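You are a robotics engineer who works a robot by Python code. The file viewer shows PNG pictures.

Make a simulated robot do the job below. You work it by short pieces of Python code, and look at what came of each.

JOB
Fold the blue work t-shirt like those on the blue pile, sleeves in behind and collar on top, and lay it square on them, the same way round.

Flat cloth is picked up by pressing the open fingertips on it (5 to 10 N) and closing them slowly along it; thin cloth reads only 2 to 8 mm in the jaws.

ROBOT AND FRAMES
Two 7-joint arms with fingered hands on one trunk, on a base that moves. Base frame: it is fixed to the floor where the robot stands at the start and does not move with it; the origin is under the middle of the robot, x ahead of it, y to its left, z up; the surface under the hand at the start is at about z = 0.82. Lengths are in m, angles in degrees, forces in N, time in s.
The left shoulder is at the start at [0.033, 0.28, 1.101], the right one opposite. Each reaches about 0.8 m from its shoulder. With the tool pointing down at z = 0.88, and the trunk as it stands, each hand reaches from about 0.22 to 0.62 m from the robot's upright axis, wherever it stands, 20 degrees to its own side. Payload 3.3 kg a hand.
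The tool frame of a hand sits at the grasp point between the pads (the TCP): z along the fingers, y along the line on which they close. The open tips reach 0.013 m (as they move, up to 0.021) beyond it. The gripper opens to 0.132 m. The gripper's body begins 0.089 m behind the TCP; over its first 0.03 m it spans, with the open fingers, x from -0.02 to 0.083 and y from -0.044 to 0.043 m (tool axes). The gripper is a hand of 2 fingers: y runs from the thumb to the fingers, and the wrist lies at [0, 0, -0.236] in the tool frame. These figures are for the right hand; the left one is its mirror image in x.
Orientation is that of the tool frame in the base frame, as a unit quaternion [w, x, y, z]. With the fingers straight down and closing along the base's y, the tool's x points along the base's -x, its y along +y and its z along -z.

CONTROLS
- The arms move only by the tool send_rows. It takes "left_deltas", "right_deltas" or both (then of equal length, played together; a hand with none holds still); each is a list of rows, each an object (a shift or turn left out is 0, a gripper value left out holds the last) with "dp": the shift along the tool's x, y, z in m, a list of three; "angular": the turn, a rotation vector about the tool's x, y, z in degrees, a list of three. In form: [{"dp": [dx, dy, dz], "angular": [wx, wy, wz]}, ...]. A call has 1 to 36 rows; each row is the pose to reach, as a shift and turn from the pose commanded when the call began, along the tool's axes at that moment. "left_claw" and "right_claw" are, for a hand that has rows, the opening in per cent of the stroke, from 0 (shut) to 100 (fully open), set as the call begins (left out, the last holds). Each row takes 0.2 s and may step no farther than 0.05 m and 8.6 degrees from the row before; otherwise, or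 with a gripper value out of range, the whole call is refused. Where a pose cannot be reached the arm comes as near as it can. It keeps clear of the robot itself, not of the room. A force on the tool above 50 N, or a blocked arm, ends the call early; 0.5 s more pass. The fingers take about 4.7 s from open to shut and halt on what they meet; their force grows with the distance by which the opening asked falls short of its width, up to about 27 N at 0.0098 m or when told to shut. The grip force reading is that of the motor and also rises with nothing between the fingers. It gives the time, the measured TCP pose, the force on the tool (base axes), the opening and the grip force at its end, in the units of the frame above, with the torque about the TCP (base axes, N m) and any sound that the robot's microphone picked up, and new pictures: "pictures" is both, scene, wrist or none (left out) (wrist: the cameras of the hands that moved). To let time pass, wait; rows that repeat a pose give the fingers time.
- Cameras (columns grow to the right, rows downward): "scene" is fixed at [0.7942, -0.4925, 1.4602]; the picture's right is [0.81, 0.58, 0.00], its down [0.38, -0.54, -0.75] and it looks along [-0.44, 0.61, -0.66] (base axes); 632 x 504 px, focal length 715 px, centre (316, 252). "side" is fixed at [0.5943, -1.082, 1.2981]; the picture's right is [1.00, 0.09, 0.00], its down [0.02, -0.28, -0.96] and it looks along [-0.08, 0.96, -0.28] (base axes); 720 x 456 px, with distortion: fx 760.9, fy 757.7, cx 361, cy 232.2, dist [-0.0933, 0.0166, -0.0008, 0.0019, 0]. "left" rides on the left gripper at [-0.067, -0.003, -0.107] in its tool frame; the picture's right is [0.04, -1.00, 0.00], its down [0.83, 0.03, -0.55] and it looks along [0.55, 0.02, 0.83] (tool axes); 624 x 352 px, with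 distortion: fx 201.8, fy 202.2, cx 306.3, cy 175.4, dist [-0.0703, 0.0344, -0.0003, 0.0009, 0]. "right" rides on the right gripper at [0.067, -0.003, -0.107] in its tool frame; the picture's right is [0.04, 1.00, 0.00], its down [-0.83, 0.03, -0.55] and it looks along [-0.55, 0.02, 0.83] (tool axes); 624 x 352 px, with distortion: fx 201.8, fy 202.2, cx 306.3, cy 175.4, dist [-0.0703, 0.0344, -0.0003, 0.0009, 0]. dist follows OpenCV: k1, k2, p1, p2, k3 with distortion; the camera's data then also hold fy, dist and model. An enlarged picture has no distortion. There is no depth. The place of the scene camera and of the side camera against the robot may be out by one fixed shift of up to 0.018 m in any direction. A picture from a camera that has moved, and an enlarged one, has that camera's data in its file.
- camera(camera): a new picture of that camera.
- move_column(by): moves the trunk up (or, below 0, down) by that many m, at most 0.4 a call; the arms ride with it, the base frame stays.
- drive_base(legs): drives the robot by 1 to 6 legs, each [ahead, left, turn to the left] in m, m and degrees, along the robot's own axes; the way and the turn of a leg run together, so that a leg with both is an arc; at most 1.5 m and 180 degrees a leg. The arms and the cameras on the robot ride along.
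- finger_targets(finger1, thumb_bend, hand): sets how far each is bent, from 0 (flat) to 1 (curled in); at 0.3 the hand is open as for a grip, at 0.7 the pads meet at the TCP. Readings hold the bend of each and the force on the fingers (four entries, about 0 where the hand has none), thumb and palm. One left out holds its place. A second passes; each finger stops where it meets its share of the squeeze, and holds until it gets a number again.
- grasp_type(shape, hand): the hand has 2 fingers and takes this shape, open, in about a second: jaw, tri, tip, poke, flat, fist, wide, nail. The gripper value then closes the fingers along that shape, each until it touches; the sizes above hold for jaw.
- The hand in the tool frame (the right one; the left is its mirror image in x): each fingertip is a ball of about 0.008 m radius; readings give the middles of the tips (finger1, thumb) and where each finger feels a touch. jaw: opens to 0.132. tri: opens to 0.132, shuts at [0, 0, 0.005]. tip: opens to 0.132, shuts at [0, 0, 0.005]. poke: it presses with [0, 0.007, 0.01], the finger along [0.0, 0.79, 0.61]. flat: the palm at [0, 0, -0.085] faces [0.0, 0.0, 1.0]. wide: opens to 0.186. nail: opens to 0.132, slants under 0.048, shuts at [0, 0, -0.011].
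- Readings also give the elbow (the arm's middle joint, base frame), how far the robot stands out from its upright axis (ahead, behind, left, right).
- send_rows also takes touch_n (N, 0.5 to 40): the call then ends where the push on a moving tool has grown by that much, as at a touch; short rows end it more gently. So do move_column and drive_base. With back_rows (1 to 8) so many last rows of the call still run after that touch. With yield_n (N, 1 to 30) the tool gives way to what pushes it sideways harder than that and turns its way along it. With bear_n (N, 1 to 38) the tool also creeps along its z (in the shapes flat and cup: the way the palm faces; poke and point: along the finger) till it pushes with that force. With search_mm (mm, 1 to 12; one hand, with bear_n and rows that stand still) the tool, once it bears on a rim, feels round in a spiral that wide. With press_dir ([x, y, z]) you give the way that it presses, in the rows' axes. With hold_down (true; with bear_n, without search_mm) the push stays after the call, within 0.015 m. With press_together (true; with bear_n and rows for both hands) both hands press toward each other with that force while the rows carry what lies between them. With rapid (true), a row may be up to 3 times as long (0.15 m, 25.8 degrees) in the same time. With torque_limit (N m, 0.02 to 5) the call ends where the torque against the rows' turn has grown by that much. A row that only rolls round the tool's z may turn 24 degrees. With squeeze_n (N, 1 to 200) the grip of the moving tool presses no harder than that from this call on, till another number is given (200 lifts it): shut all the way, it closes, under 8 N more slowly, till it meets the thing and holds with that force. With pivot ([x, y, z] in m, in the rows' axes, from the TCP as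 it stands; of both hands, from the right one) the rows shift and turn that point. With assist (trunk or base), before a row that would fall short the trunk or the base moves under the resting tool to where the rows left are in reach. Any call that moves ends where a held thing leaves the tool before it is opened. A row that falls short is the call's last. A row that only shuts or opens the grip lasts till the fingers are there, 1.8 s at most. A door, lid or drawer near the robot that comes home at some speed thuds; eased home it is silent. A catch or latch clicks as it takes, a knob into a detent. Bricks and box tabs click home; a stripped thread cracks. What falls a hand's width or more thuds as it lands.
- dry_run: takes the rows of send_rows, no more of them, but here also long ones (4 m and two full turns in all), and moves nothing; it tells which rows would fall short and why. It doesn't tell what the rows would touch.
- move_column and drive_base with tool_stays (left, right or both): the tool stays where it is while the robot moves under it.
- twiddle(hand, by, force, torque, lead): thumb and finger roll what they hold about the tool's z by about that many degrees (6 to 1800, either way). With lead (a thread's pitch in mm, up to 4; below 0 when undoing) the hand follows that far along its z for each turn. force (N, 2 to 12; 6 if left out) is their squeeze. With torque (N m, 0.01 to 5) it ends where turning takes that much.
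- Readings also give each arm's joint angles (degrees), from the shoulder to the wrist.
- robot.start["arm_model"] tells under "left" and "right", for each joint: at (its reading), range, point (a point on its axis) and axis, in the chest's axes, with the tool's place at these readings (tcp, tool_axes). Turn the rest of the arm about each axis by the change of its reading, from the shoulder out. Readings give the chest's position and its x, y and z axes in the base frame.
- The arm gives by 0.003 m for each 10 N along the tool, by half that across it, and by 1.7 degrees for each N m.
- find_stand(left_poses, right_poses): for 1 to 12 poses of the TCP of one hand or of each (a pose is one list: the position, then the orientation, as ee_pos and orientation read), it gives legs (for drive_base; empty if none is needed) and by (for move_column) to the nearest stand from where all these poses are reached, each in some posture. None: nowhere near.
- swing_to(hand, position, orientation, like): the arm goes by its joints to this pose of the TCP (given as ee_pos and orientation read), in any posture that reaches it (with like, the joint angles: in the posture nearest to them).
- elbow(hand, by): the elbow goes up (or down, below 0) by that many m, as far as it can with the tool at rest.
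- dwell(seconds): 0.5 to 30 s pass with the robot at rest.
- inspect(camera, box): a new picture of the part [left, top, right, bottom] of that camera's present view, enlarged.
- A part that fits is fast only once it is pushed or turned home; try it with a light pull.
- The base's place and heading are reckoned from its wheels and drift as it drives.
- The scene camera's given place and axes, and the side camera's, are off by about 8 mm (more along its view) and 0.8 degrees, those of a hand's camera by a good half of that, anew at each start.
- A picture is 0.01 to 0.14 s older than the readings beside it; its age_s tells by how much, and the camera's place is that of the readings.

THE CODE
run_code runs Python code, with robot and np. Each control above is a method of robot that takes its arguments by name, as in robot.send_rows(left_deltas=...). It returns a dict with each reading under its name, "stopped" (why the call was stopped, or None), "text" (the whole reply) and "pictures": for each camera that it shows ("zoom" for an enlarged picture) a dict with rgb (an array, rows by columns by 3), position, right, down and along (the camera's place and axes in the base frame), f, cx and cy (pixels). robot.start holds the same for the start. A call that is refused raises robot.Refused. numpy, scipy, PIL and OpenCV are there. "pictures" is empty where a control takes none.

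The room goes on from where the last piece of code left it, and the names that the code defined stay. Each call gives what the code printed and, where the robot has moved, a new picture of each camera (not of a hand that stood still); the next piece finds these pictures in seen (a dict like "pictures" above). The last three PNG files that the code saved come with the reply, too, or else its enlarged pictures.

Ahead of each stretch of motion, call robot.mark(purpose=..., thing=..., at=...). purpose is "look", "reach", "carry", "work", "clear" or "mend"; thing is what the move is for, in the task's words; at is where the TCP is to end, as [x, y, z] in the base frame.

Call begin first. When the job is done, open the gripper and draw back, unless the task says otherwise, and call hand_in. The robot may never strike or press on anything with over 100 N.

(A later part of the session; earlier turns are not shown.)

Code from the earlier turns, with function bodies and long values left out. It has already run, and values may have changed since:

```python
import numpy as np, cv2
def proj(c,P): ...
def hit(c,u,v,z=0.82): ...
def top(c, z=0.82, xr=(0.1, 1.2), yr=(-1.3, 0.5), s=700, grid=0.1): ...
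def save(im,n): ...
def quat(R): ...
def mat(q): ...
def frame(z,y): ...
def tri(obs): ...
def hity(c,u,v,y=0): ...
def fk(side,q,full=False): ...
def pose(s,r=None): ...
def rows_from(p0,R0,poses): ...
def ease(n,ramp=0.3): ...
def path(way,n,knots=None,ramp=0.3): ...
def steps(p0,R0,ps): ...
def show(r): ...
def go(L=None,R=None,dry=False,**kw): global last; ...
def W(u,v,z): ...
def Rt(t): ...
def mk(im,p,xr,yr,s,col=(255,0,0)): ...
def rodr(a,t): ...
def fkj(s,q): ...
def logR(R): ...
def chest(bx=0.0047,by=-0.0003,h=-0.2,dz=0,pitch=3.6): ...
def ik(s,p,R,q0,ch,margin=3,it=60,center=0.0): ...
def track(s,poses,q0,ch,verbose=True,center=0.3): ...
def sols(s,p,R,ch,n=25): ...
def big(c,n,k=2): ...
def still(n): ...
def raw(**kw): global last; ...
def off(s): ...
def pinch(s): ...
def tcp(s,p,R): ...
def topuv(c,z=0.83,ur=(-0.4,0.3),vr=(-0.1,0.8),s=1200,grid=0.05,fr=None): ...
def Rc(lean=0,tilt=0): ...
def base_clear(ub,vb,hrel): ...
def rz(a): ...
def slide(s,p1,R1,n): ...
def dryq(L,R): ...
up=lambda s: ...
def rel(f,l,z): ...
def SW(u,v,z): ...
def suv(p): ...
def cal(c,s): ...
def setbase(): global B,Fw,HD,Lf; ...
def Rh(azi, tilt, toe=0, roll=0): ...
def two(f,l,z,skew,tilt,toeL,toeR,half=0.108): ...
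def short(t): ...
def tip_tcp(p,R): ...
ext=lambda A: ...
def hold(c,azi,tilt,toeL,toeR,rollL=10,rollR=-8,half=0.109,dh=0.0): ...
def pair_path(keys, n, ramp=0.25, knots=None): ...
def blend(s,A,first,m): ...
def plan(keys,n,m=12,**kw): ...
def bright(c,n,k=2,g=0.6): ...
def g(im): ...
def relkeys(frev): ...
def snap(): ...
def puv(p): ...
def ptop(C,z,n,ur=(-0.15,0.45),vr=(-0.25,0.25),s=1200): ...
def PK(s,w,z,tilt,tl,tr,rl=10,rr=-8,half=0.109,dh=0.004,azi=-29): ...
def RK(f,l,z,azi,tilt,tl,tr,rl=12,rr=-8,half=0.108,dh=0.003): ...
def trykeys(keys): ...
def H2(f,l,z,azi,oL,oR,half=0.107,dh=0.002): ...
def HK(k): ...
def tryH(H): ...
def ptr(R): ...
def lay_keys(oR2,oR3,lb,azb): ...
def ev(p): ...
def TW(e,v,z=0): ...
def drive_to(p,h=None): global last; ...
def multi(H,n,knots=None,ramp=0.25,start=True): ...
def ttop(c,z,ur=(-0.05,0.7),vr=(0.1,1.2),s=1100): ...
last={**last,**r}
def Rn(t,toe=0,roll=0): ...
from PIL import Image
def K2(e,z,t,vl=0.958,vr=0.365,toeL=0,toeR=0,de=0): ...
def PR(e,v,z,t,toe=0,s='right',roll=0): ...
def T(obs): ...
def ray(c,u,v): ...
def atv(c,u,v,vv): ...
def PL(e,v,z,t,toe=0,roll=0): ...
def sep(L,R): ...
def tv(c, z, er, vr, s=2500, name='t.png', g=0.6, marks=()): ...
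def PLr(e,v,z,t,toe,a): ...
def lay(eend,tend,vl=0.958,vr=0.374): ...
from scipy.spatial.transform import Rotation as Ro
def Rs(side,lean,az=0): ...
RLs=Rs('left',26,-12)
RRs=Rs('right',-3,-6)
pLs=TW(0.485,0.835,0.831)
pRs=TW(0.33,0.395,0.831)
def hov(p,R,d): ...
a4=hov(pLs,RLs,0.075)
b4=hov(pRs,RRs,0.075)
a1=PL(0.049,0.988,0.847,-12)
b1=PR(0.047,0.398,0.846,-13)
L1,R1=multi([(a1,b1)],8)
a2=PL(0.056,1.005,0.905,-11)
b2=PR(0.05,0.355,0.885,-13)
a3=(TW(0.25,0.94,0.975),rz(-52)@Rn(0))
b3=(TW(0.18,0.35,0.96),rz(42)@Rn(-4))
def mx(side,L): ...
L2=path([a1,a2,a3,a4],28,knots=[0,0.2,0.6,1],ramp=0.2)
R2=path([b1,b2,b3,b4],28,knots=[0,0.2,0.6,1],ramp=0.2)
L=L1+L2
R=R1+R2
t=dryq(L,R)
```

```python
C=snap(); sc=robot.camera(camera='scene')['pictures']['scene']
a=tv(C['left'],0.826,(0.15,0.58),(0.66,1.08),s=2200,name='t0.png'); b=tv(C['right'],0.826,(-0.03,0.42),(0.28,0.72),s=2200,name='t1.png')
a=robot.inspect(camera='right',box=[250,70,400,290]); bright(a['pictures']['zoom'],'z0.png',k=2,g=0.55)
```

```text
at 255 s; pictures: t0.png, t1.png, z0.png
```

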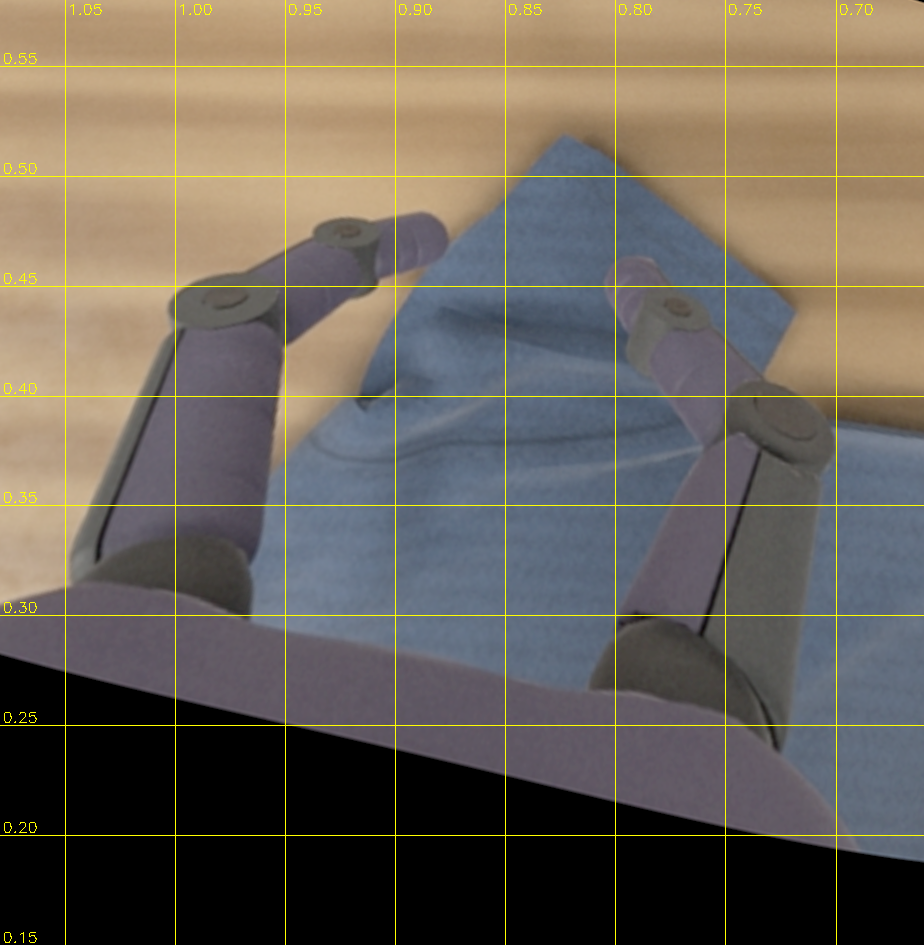

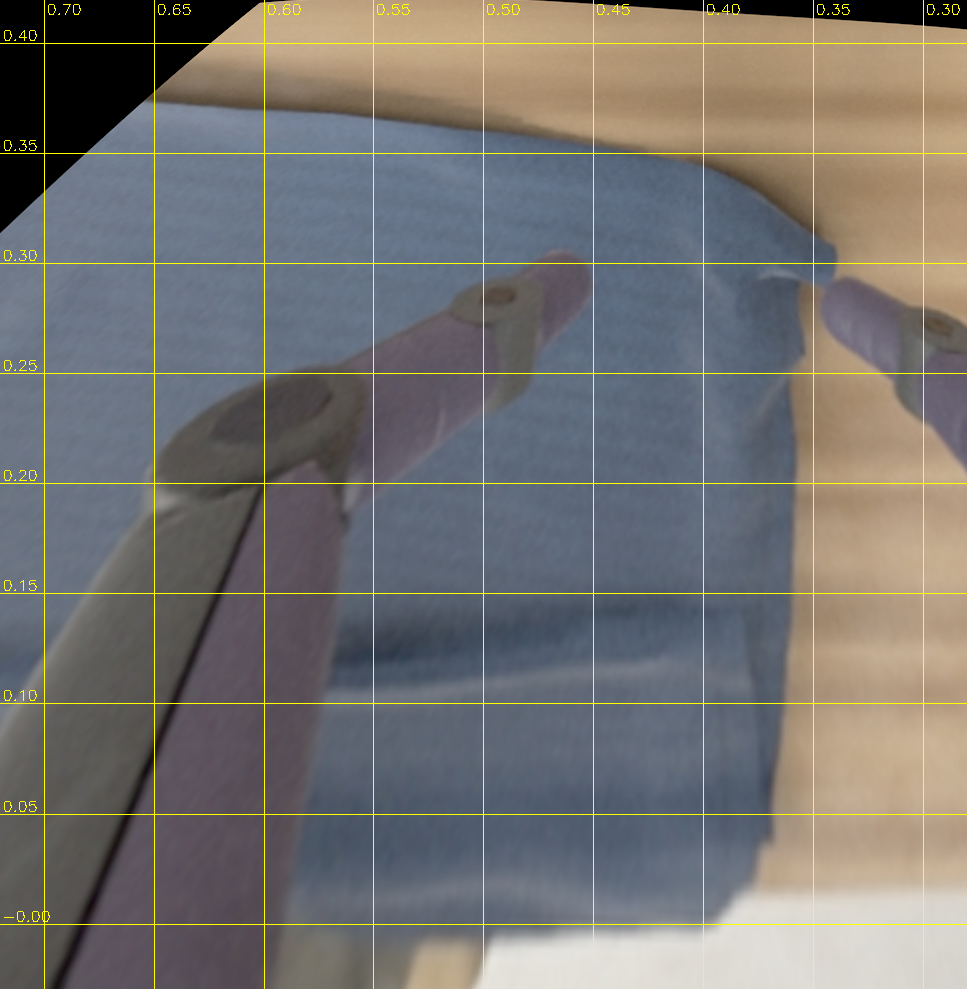

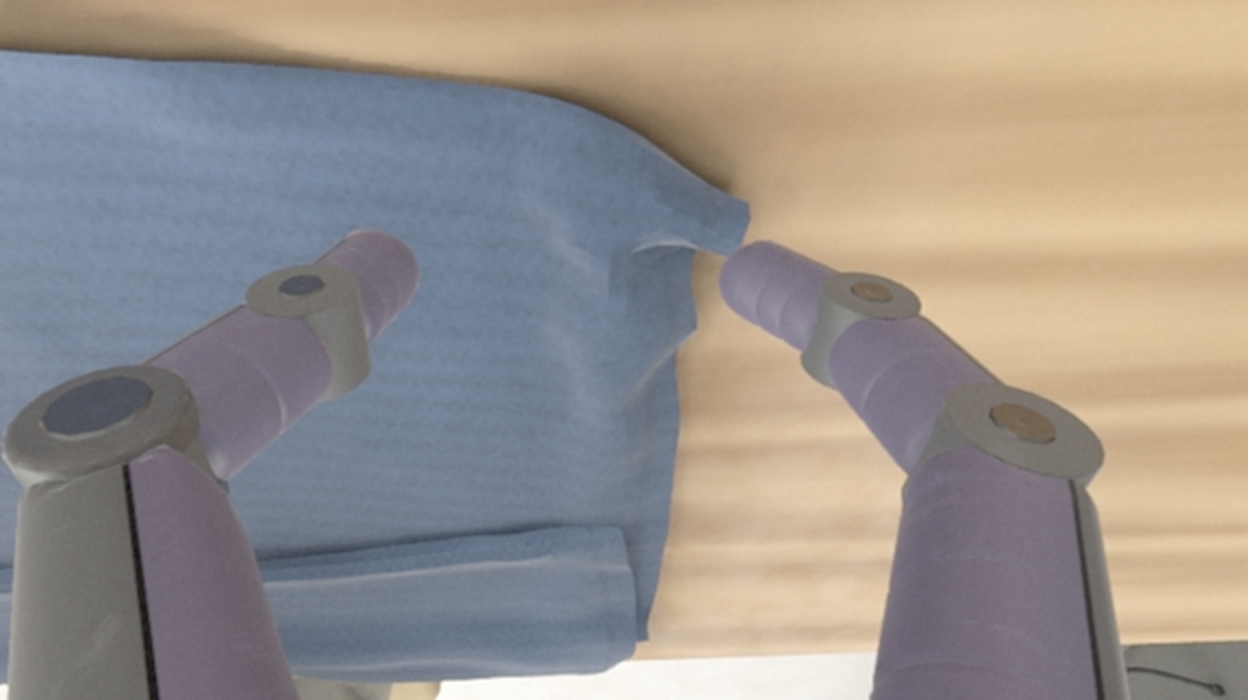

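```python
a=robot.inspect(camera='side',box=[300,380,470,456]); bright(a['pictures']['zoom'],'z0.png',k=2,g=0.5)
a=robot.inspect(camera='side',box=[130,350,330,456]); bright(a['pictures']['zoom'],'z1.png',k=2,g=0.5)
sc=robot.camera(camera='scene')['pictures']['scene']
tv(sc,0.826,(-0.05,0.52),(0.3,1.1),s=1400,name='t0.png')
```

```text
at 255 s; pictures: z0.png, z1.png, t0.png
```

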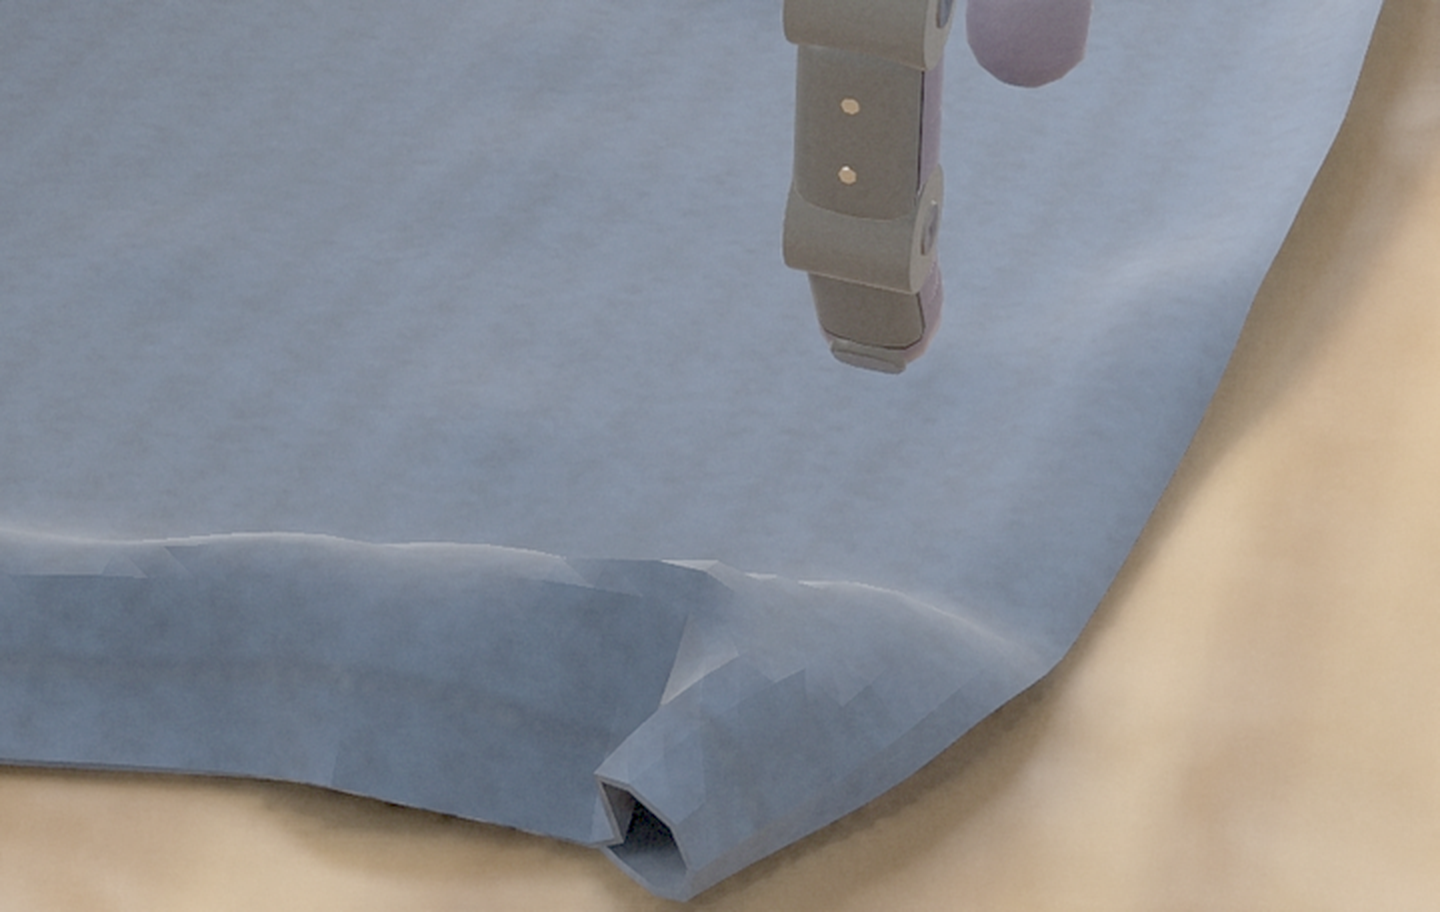

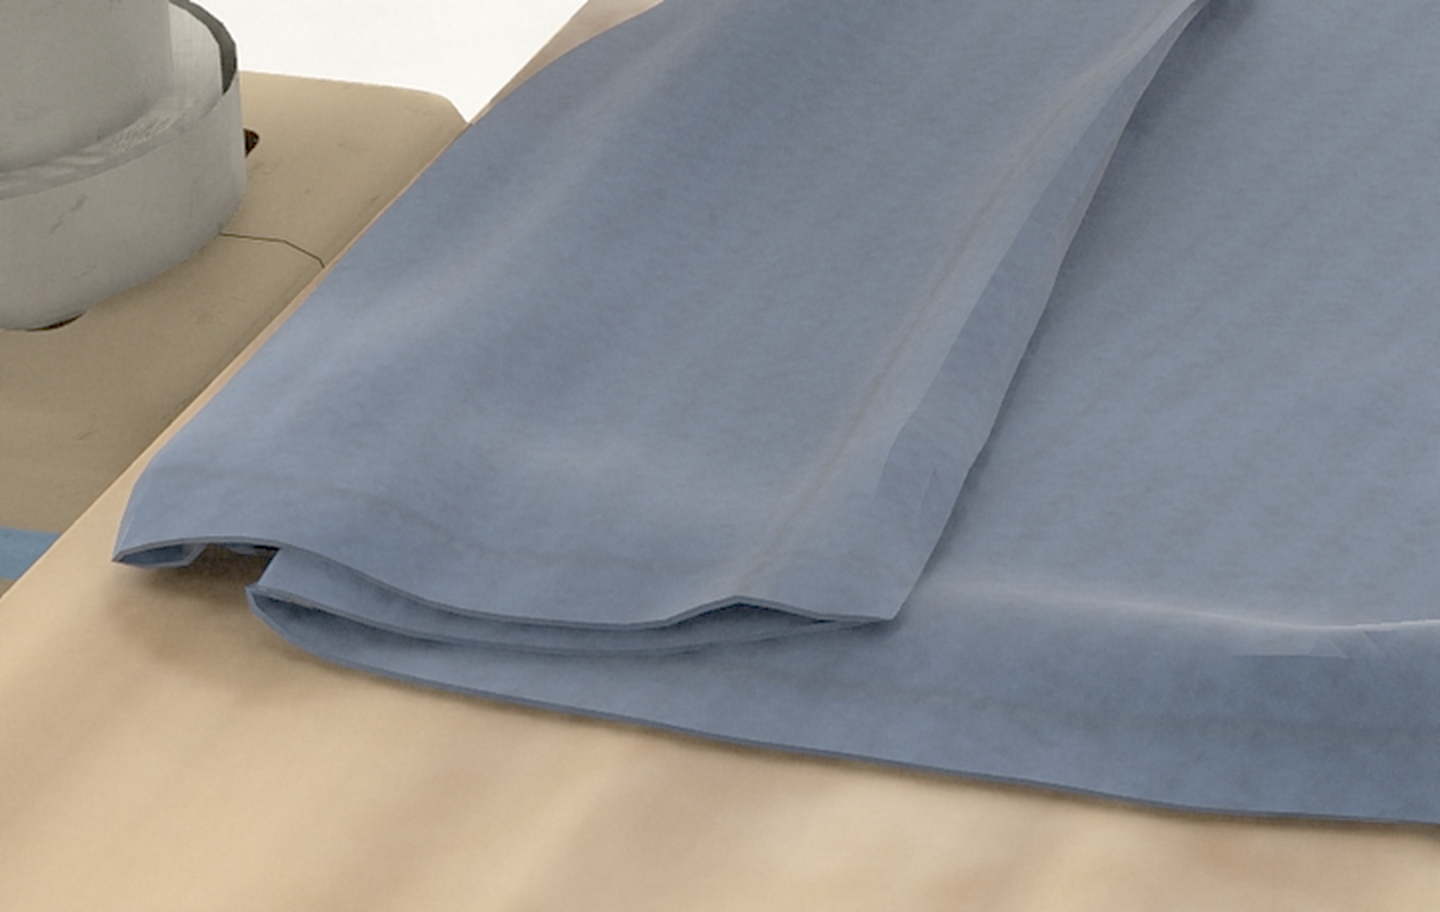

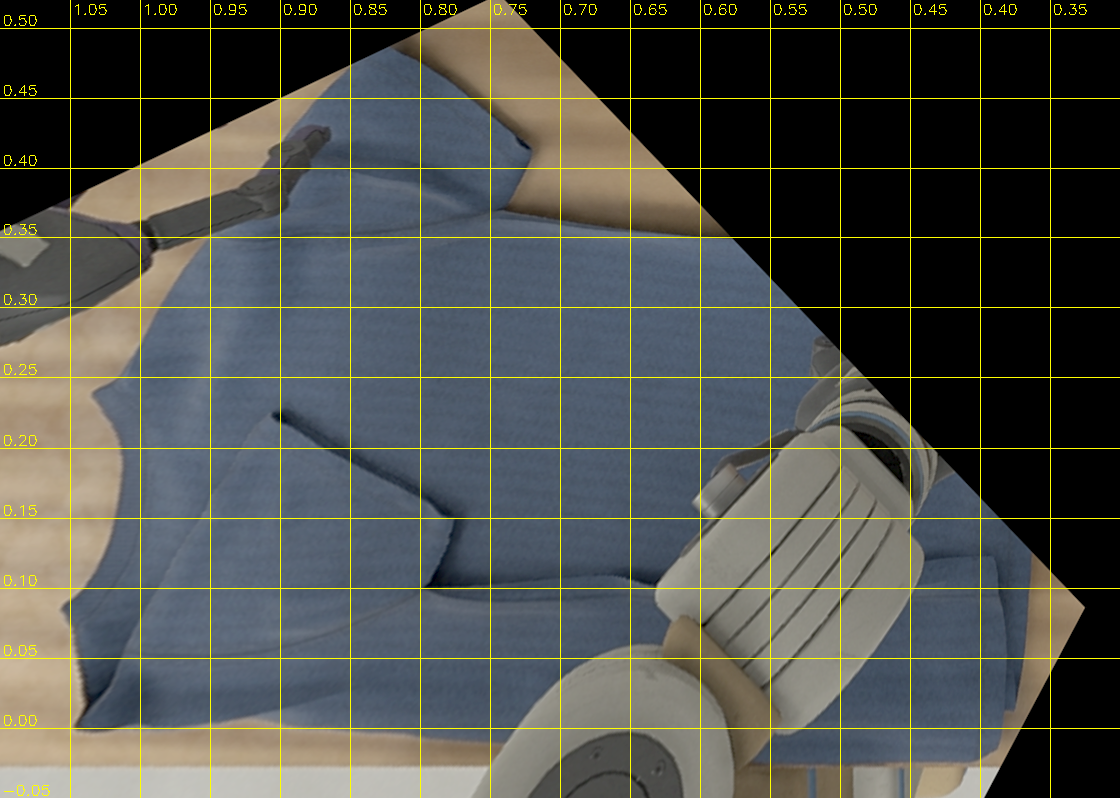

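```python
RLs=Rs('left',26,-6); RRs=Rs('right',-3,-5)
pLs=TW(0.481,0.816,0.833); pRs=TW(0.328,0.437,0.834)
a5=tip_tcp(pLs,RLs); b5=tip_tcp(pRs,RRs)
L=path([pose('left'),(a5[0]+np.array([0,0,0.025])-RLs[:,2]*0.005,RLs),a5],8); R=path([pose('right'),(b5[0]+np.array([0,0,0.025]),RRs),b5],8)
t=dryq(L,R); print(t)
if 'every' in t:
    robot.mark(purpose='reach',thing='blue work t-shirt',at=[float(x) for x in a5[0]])
    r=go(L,R,left_claw=25,right_claw=28)
    C=snap(); bright(C['left'],'l.png',k=2,g=0.6); bright(C['right'],'r.png',k=2,g=0.6)
```

```text
every row is in reach
t 258.0 stopped None
left [0.7993, 0.0496, 0.8378] z [ 0.42 -0.1  -0.9 ] F [0.3, -0.1, 0.2] w 0.0324 g 0.1 tips [[0.0002, 0.0241, 0.0043], [0.0, -0.0254, 0.0051]] q [103.1, -6.1, -135.1, 32.2, -47.3, 25.6, -131.1]
right [0.5961, -0.3035, 0.8394] z [-0.05  0.01 -1.  ] F [-0.2, 0.0, 0.3] w 0.0377 g 0.1 tips [[0.0005, 0.0263, 0.0057], [-0.0004, -0.0277, 0.0033]] q [113.9, 6.4, -132.6, 58.6, -66.9, 40.0, -122.7]
base [0.1239, -0.0176, -7.5] chest [0.1416, -0.0211, 1.1002] [0.9894, -0.1295, -0.0653]
at 258 s; pictures: scene, right, left, side, l.png, r.png
```

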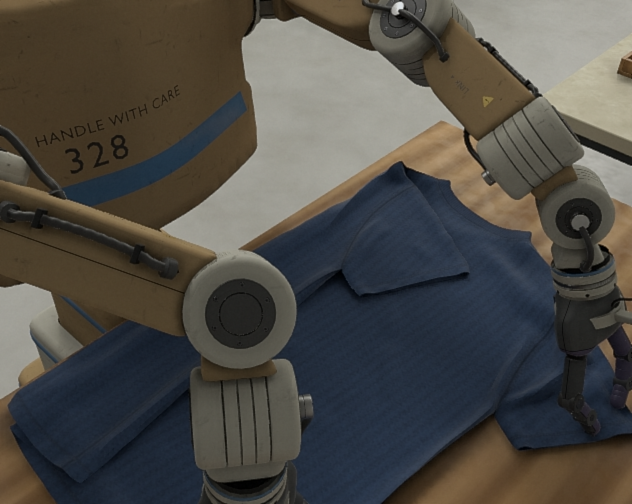

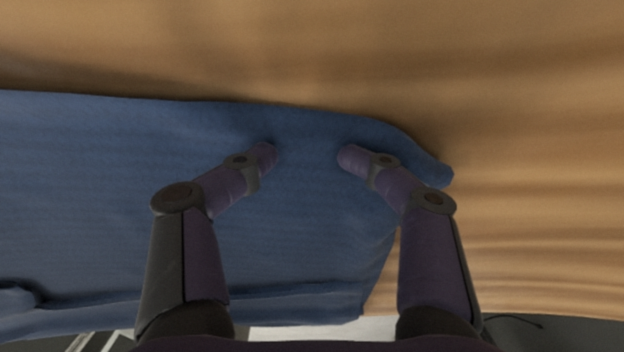

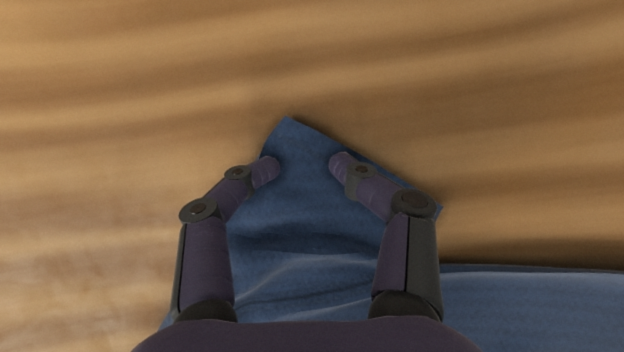

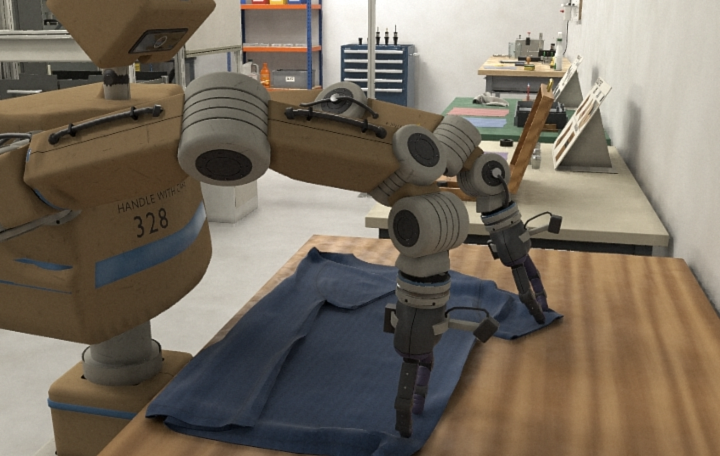

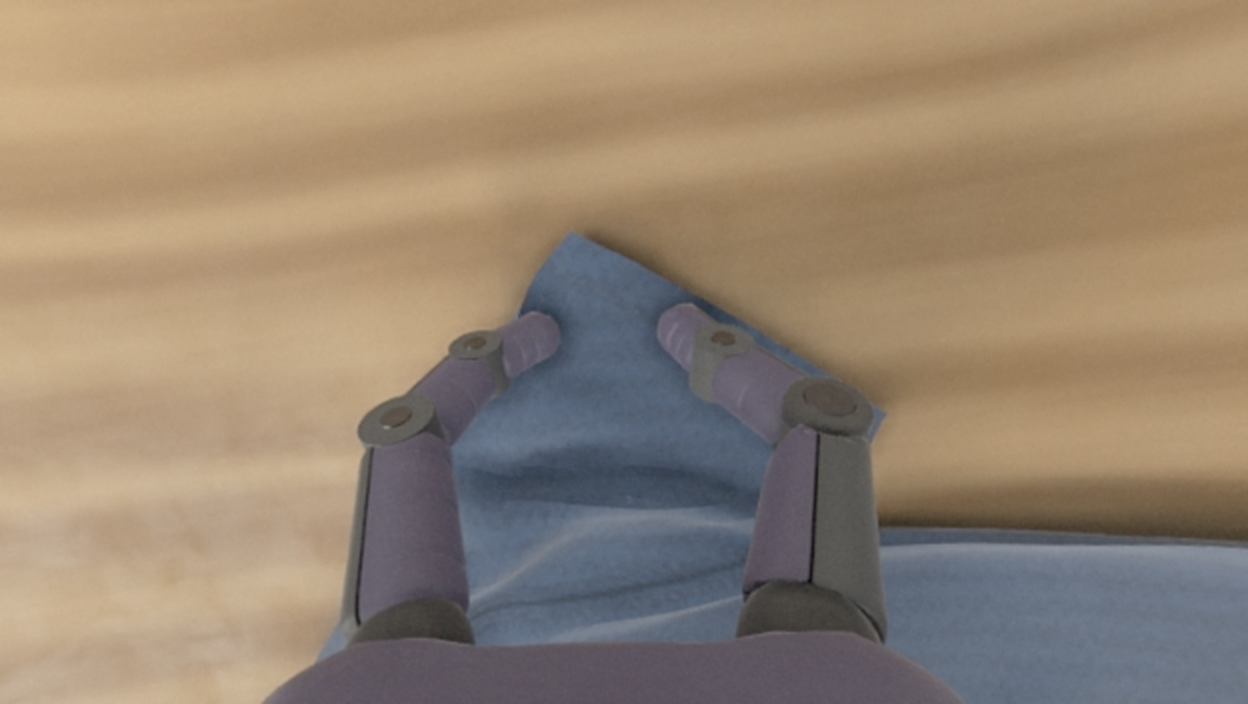

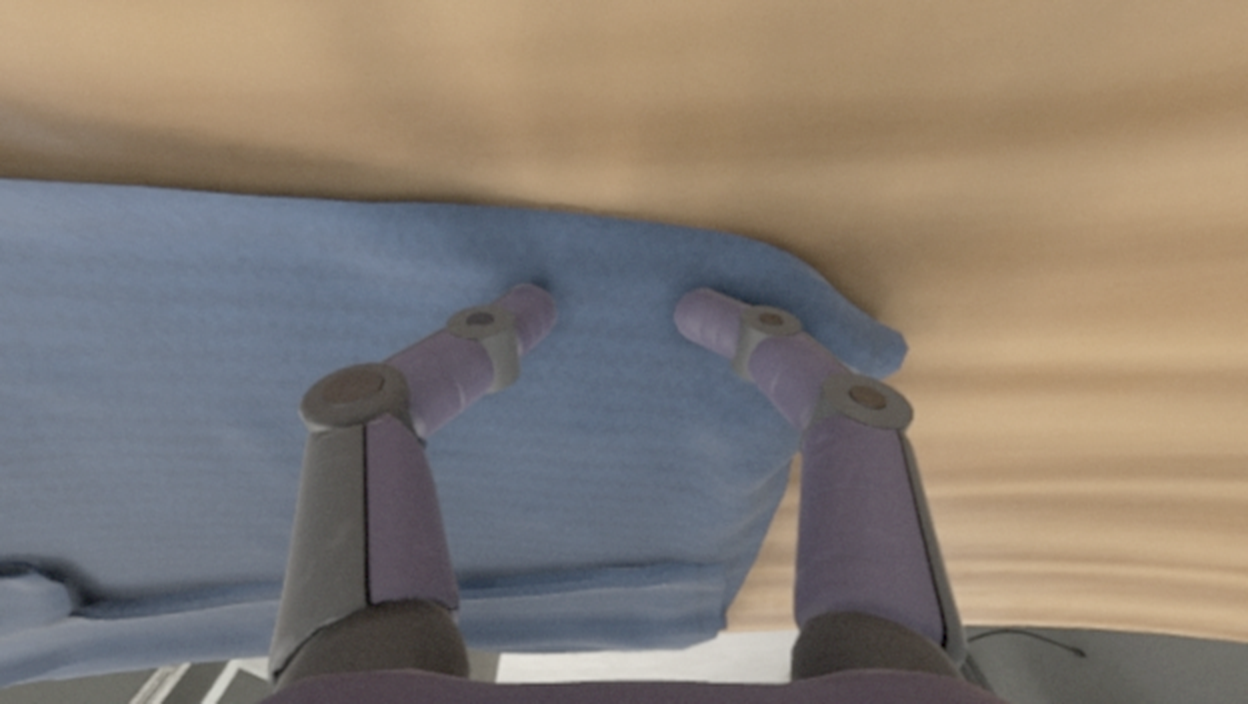

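```python
robot.mark(purpose='work',thing='blue work t-shirt',at=[float(x) for x in last['left_ee_pos']])
r=raw(left_deltas=still(6),right_deltas=still(6),bear_n=8)
if last['left_force'][2]>4.5 and last['right_force'][2]>4.5:
    r=raw(left_deltas=still(9),right_deltas=still(9),bear_n=8,left_claw=0,right_claw=0)
print(ev(pinch('left')),ev(pinch('right')))
C=snap(); bright(C['left'],'l.png',k=2,g=0.6); bright(C['right'],'r.png',k=2,g=0.6)
```

```text
t 259.7 stopped None
left [0.8021, 0.0504, 0.8352] z [ 0.43 -0.1  -0.9 ] F [-2.1, 0.1, 8.9] w 0.0331 g 0.0 tips [[0.0002, 0.0241, 0.0043], [0.0, -0.0254, 0.0051]] q [101.5, -7.7, -137.9, 28.1, -45.9, 28.4, -130.8]
right [0.5956, -0.3033, 0.8358] z [-0.05  0.01 -1.  ] F [-0.4, 0.0, 9.5] w 0.0363 g 0.1 tips [[0.0005, 0.0263, 0.0057], [-0.0006, -0.0272, 0.0047]] q [113.3, 6.5, -132.7, 58.3, -66.3, 39.7, -122.6]
base [0.1239, -0.0176, -7.5] chest [0.1394, -0.0208, 1.1004] [0.9896, -0.1295, -0.0632]
t 263.6 stopped None
left [0.8032, 0.0492, 0.8347] z [ 0.43 -0.11 -0.9 ] F [-0.4, -1.1, 8.6] w 0.0025 g 26.5 tips [[-0.0001, 0.0084, 0.0041], [0.0002, -0.0082, 0.0037]] q [101.3, -7.9, -138.1, 27.6, -45.7, 28.6, -130.7]
right [0.5958, -0.3027, 0.8353] z [-0.05  0.01 -1.  ] F [-0.5, 1.5, 8.5] w 0.0018 g 26.8 tips [[0.0, 0.0041, 0.0048], [0.0001, -0.0134, 0.0033]] q [113.3, 6.4, -132.7, 58.3, -66.3, 39.7, -122.5]
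base [0.1239, -0.0176, -7.5] chest [0.1398, -0.0209, 1.1004] [0.9895, -0.1296, -0.0636]
[0.4847 0.8154 0.8312] [0.3276 0.4425 0.8313]
at 264 s; pictures: scene, right, left, side, l.png, r.png
```

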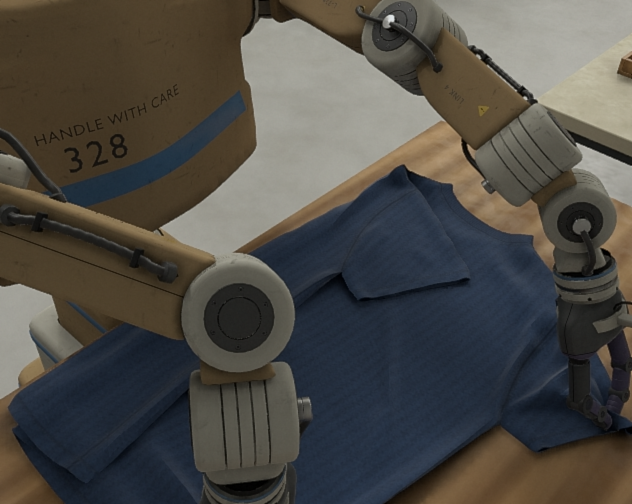

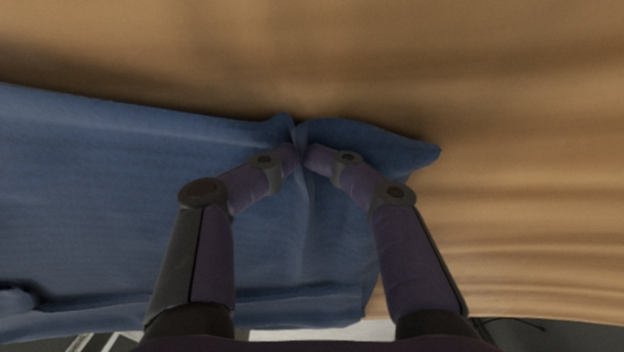

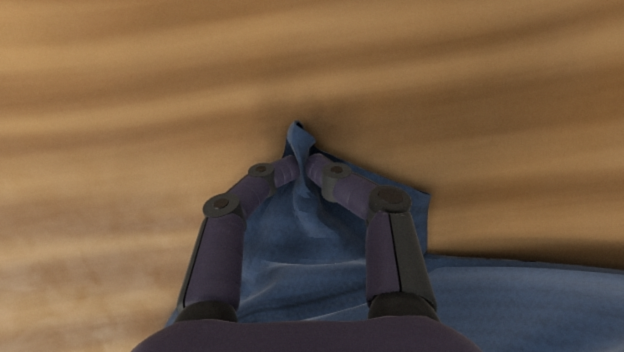

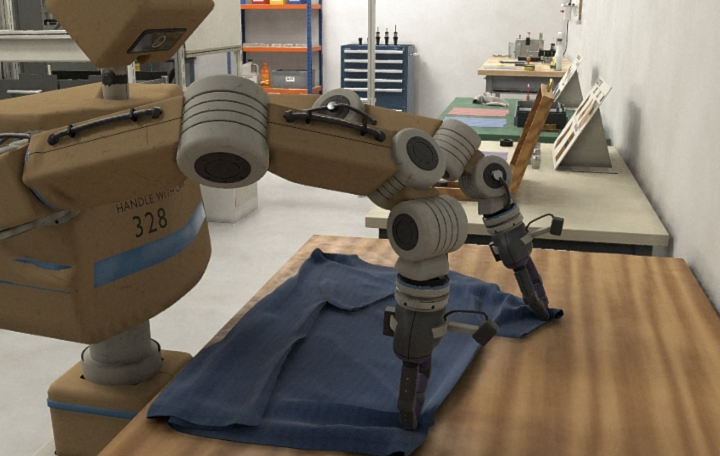

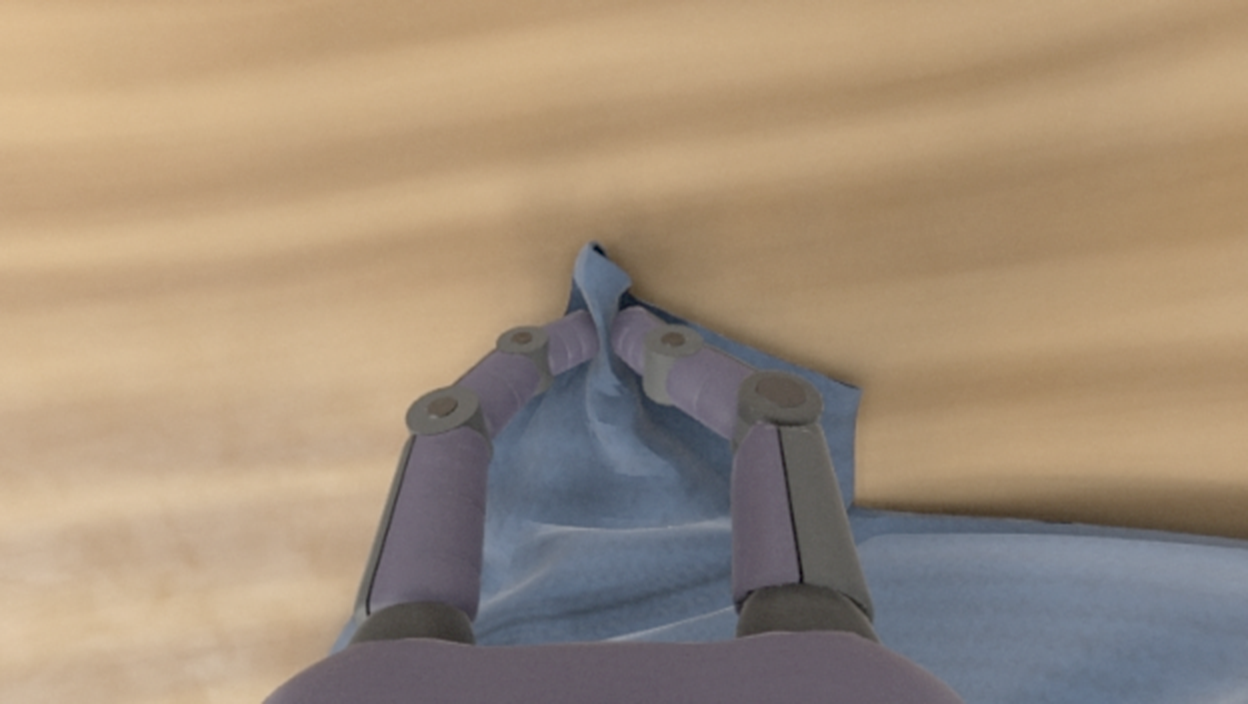

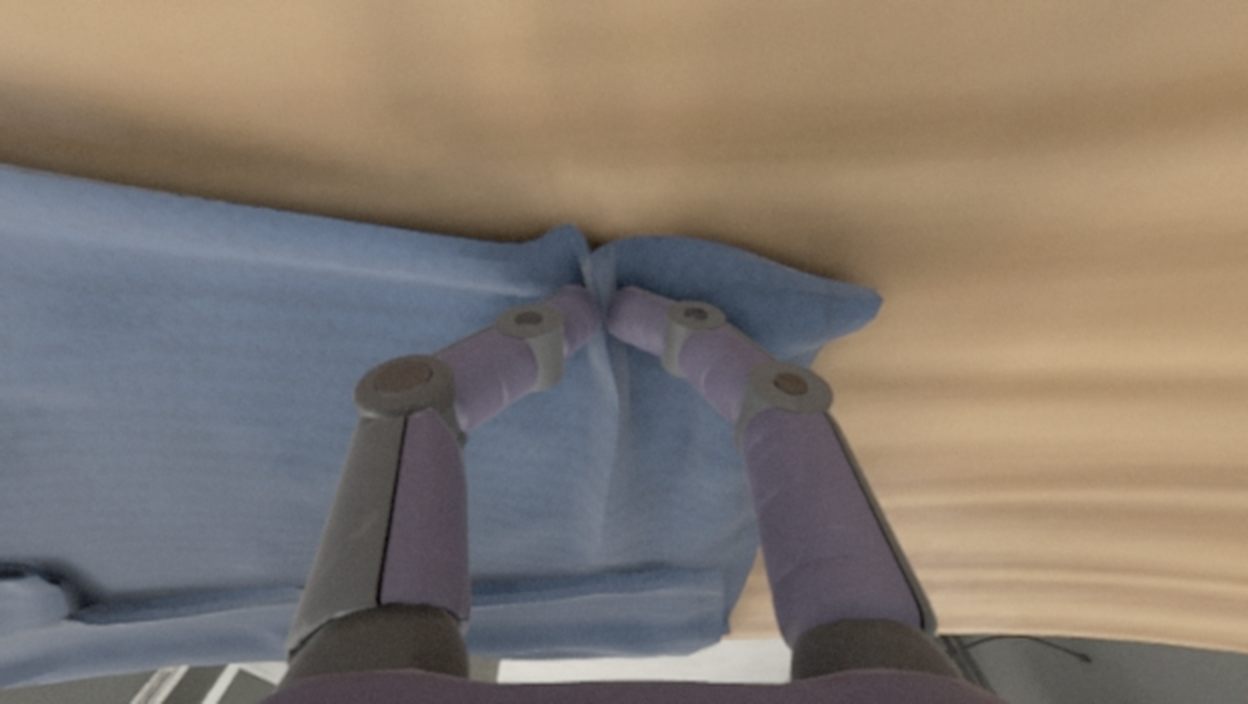

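```python
def QL(e,v,z,lean,az=-6): return tcp('left',TW(e,v,z),Rs('left',lean,az))
def QR(e,v,z,lean,az=-5): return tcp('right',TW(e,v,z),Rs('right',lean,az))
def S3(le,re):
    return [(QL(0.45,0.818,0.895,26),QR(0.315,0.445,0.862,2)),(QL(0.375,0.825,0.965,26),QR(0.285,0.45,0.893,12)),(QL(0.29,0.832,0.99,24),QR(0.255,0.455,0.903,22)),(QL(0.205,0.838,0.945,(24+le)/2),QR(0.232,0.458,0.885,(22+re)/2+2)),(QL(0.145,0.842,0.872,le),QR(0.222,0.46,0.857,re))]
for le,re in [(20,40),(15,35),(10,30)]:
    L,R=multi(S3(le,re),24)
    print(le,re,dryq(L,R),mx('left',L),mx('right',R))
```

```text
20 40 every row is in reach [0.026 0.556] [0.011 2.82 ]
15 35 every row is in reach [0.026 1.168] [0.011 2.777]
10 30 every row is in reach [0.026 1.819] [0.011 2.775]
at 264 s; pictures: scene, side
```

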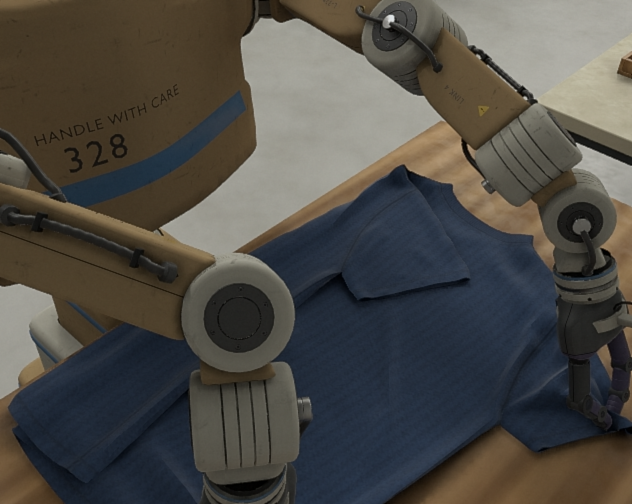

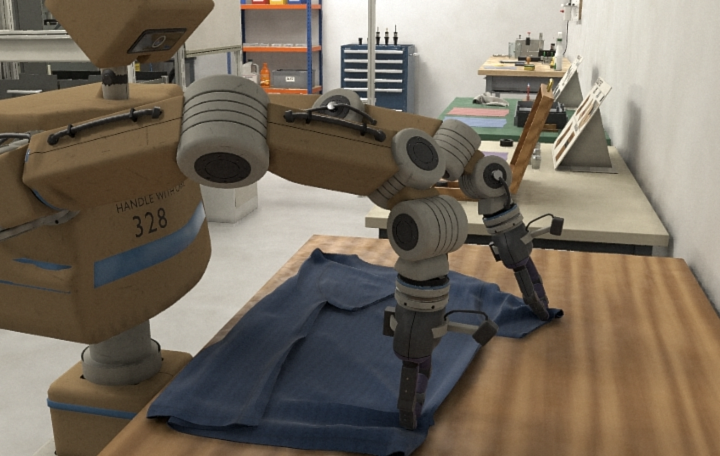

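```python
for le,re in [(35,55),(30,50),(25,45),(20,40)]:
    H=S3(le,re); H[2]=(QL(0.29,0.832,0.99,26),H[2][1]); H[-1]=(QL(0.155,0.842,0.882,le),QR(0.226,0.46,0.862,re))
    L,R=multi(H,22)
    t=dryq(L,R); print(le,re,t[:60])
    if 'every' in t: break
if 'every' in t:
    robot.mark(purpose='work',thing='blue work t-shirt',at=[float(x) for x in L[-1][0]])
    r=go(L,R)
```

```text
35 55 left hand would fall short: row 18, 19, 20, 21, 22 (row 18: 
30 50 left hand would fall short: row 19, 20, 21, 22 (row 19: join
25 45 left hand would fall short: row 20, 21, 22 (row 20: joint 4 
20 40 every row is in reach
t 269.3 stopped None
left [0.4812, 0.121, 0.883] z [ 0.33 -0.08 -0.94] F [0.2, 0.0, -0.1] w 0.0025 g 26.9 tips [[-0.0006, 0.0075, 0.0056], [0.0002, -0.0082, 0.0037]] q [131.0, 24.1, -111.0, 142.6, -66.9, -1.6, -70.7]
right [0.4951, -0.271, 0.8619] z [ 0.62 -0.15 -0.77] F [1.6, 0.9, -0.7] w 0.0016 g 26.9 tips [[0.0, 0.0041, 0.0048], [0.0001, -0.0134, 0.0033]] q [128.9, 5.4, -128.2, 141.8, -70.5, -29.7, -42.9]
base [0.1239, -0.0176, -7.5] chest [0.1399, -0.0202, 1.0995] [0.9895, -0.1296, -0.0639]
at 269 s; pictures: scene, right, left, side
```

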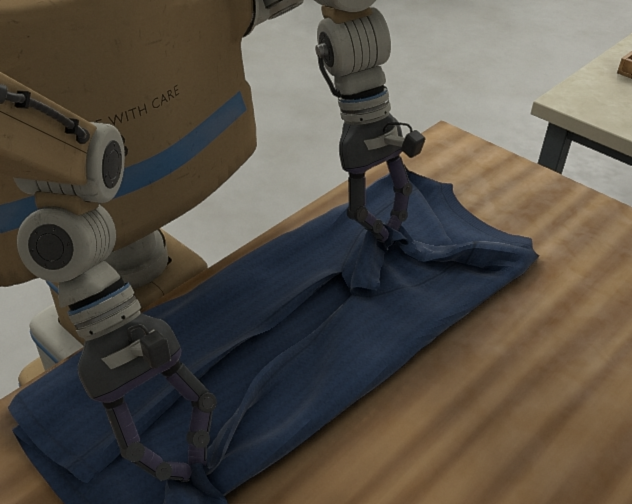

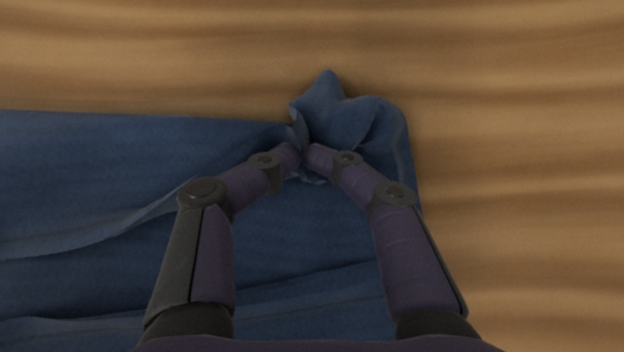

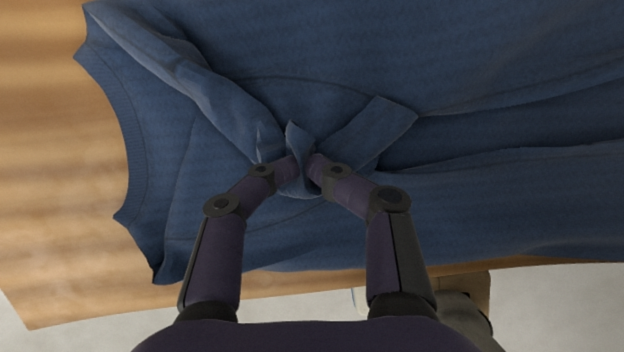

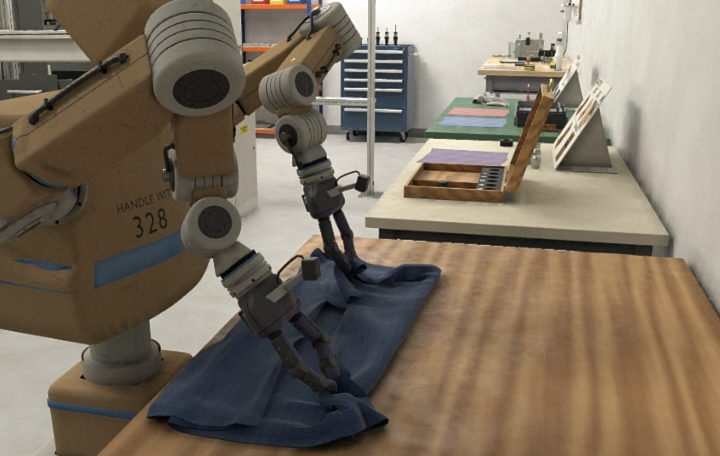

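```python
C=snap(); sc=robot.camera(camera='scene')['pictures']['scene']
tv(sc,0.83,(-0.05,0.40),(0.3,1.1),s=1500,name='t0.png')
a=tv(C['left'],0.83,(-0.03,0.40),(0.70,1.1),s=1500,name='t1.png'); b=tv(C['right'],0.83,(-0.03,0.40),(0.3,0.70),s=1500,name='t1.png')
Image.fromarray(np.hstack([a,b])).save('t1.png')
a=robot.inspect(camera='side',box=[270,345,410,456]); bright(a['pictures']['zoom'],'z0.png',k=2,g=0.5)
```

```text
at 270 s; pictures: t0.png, t1.png, z0.png
```

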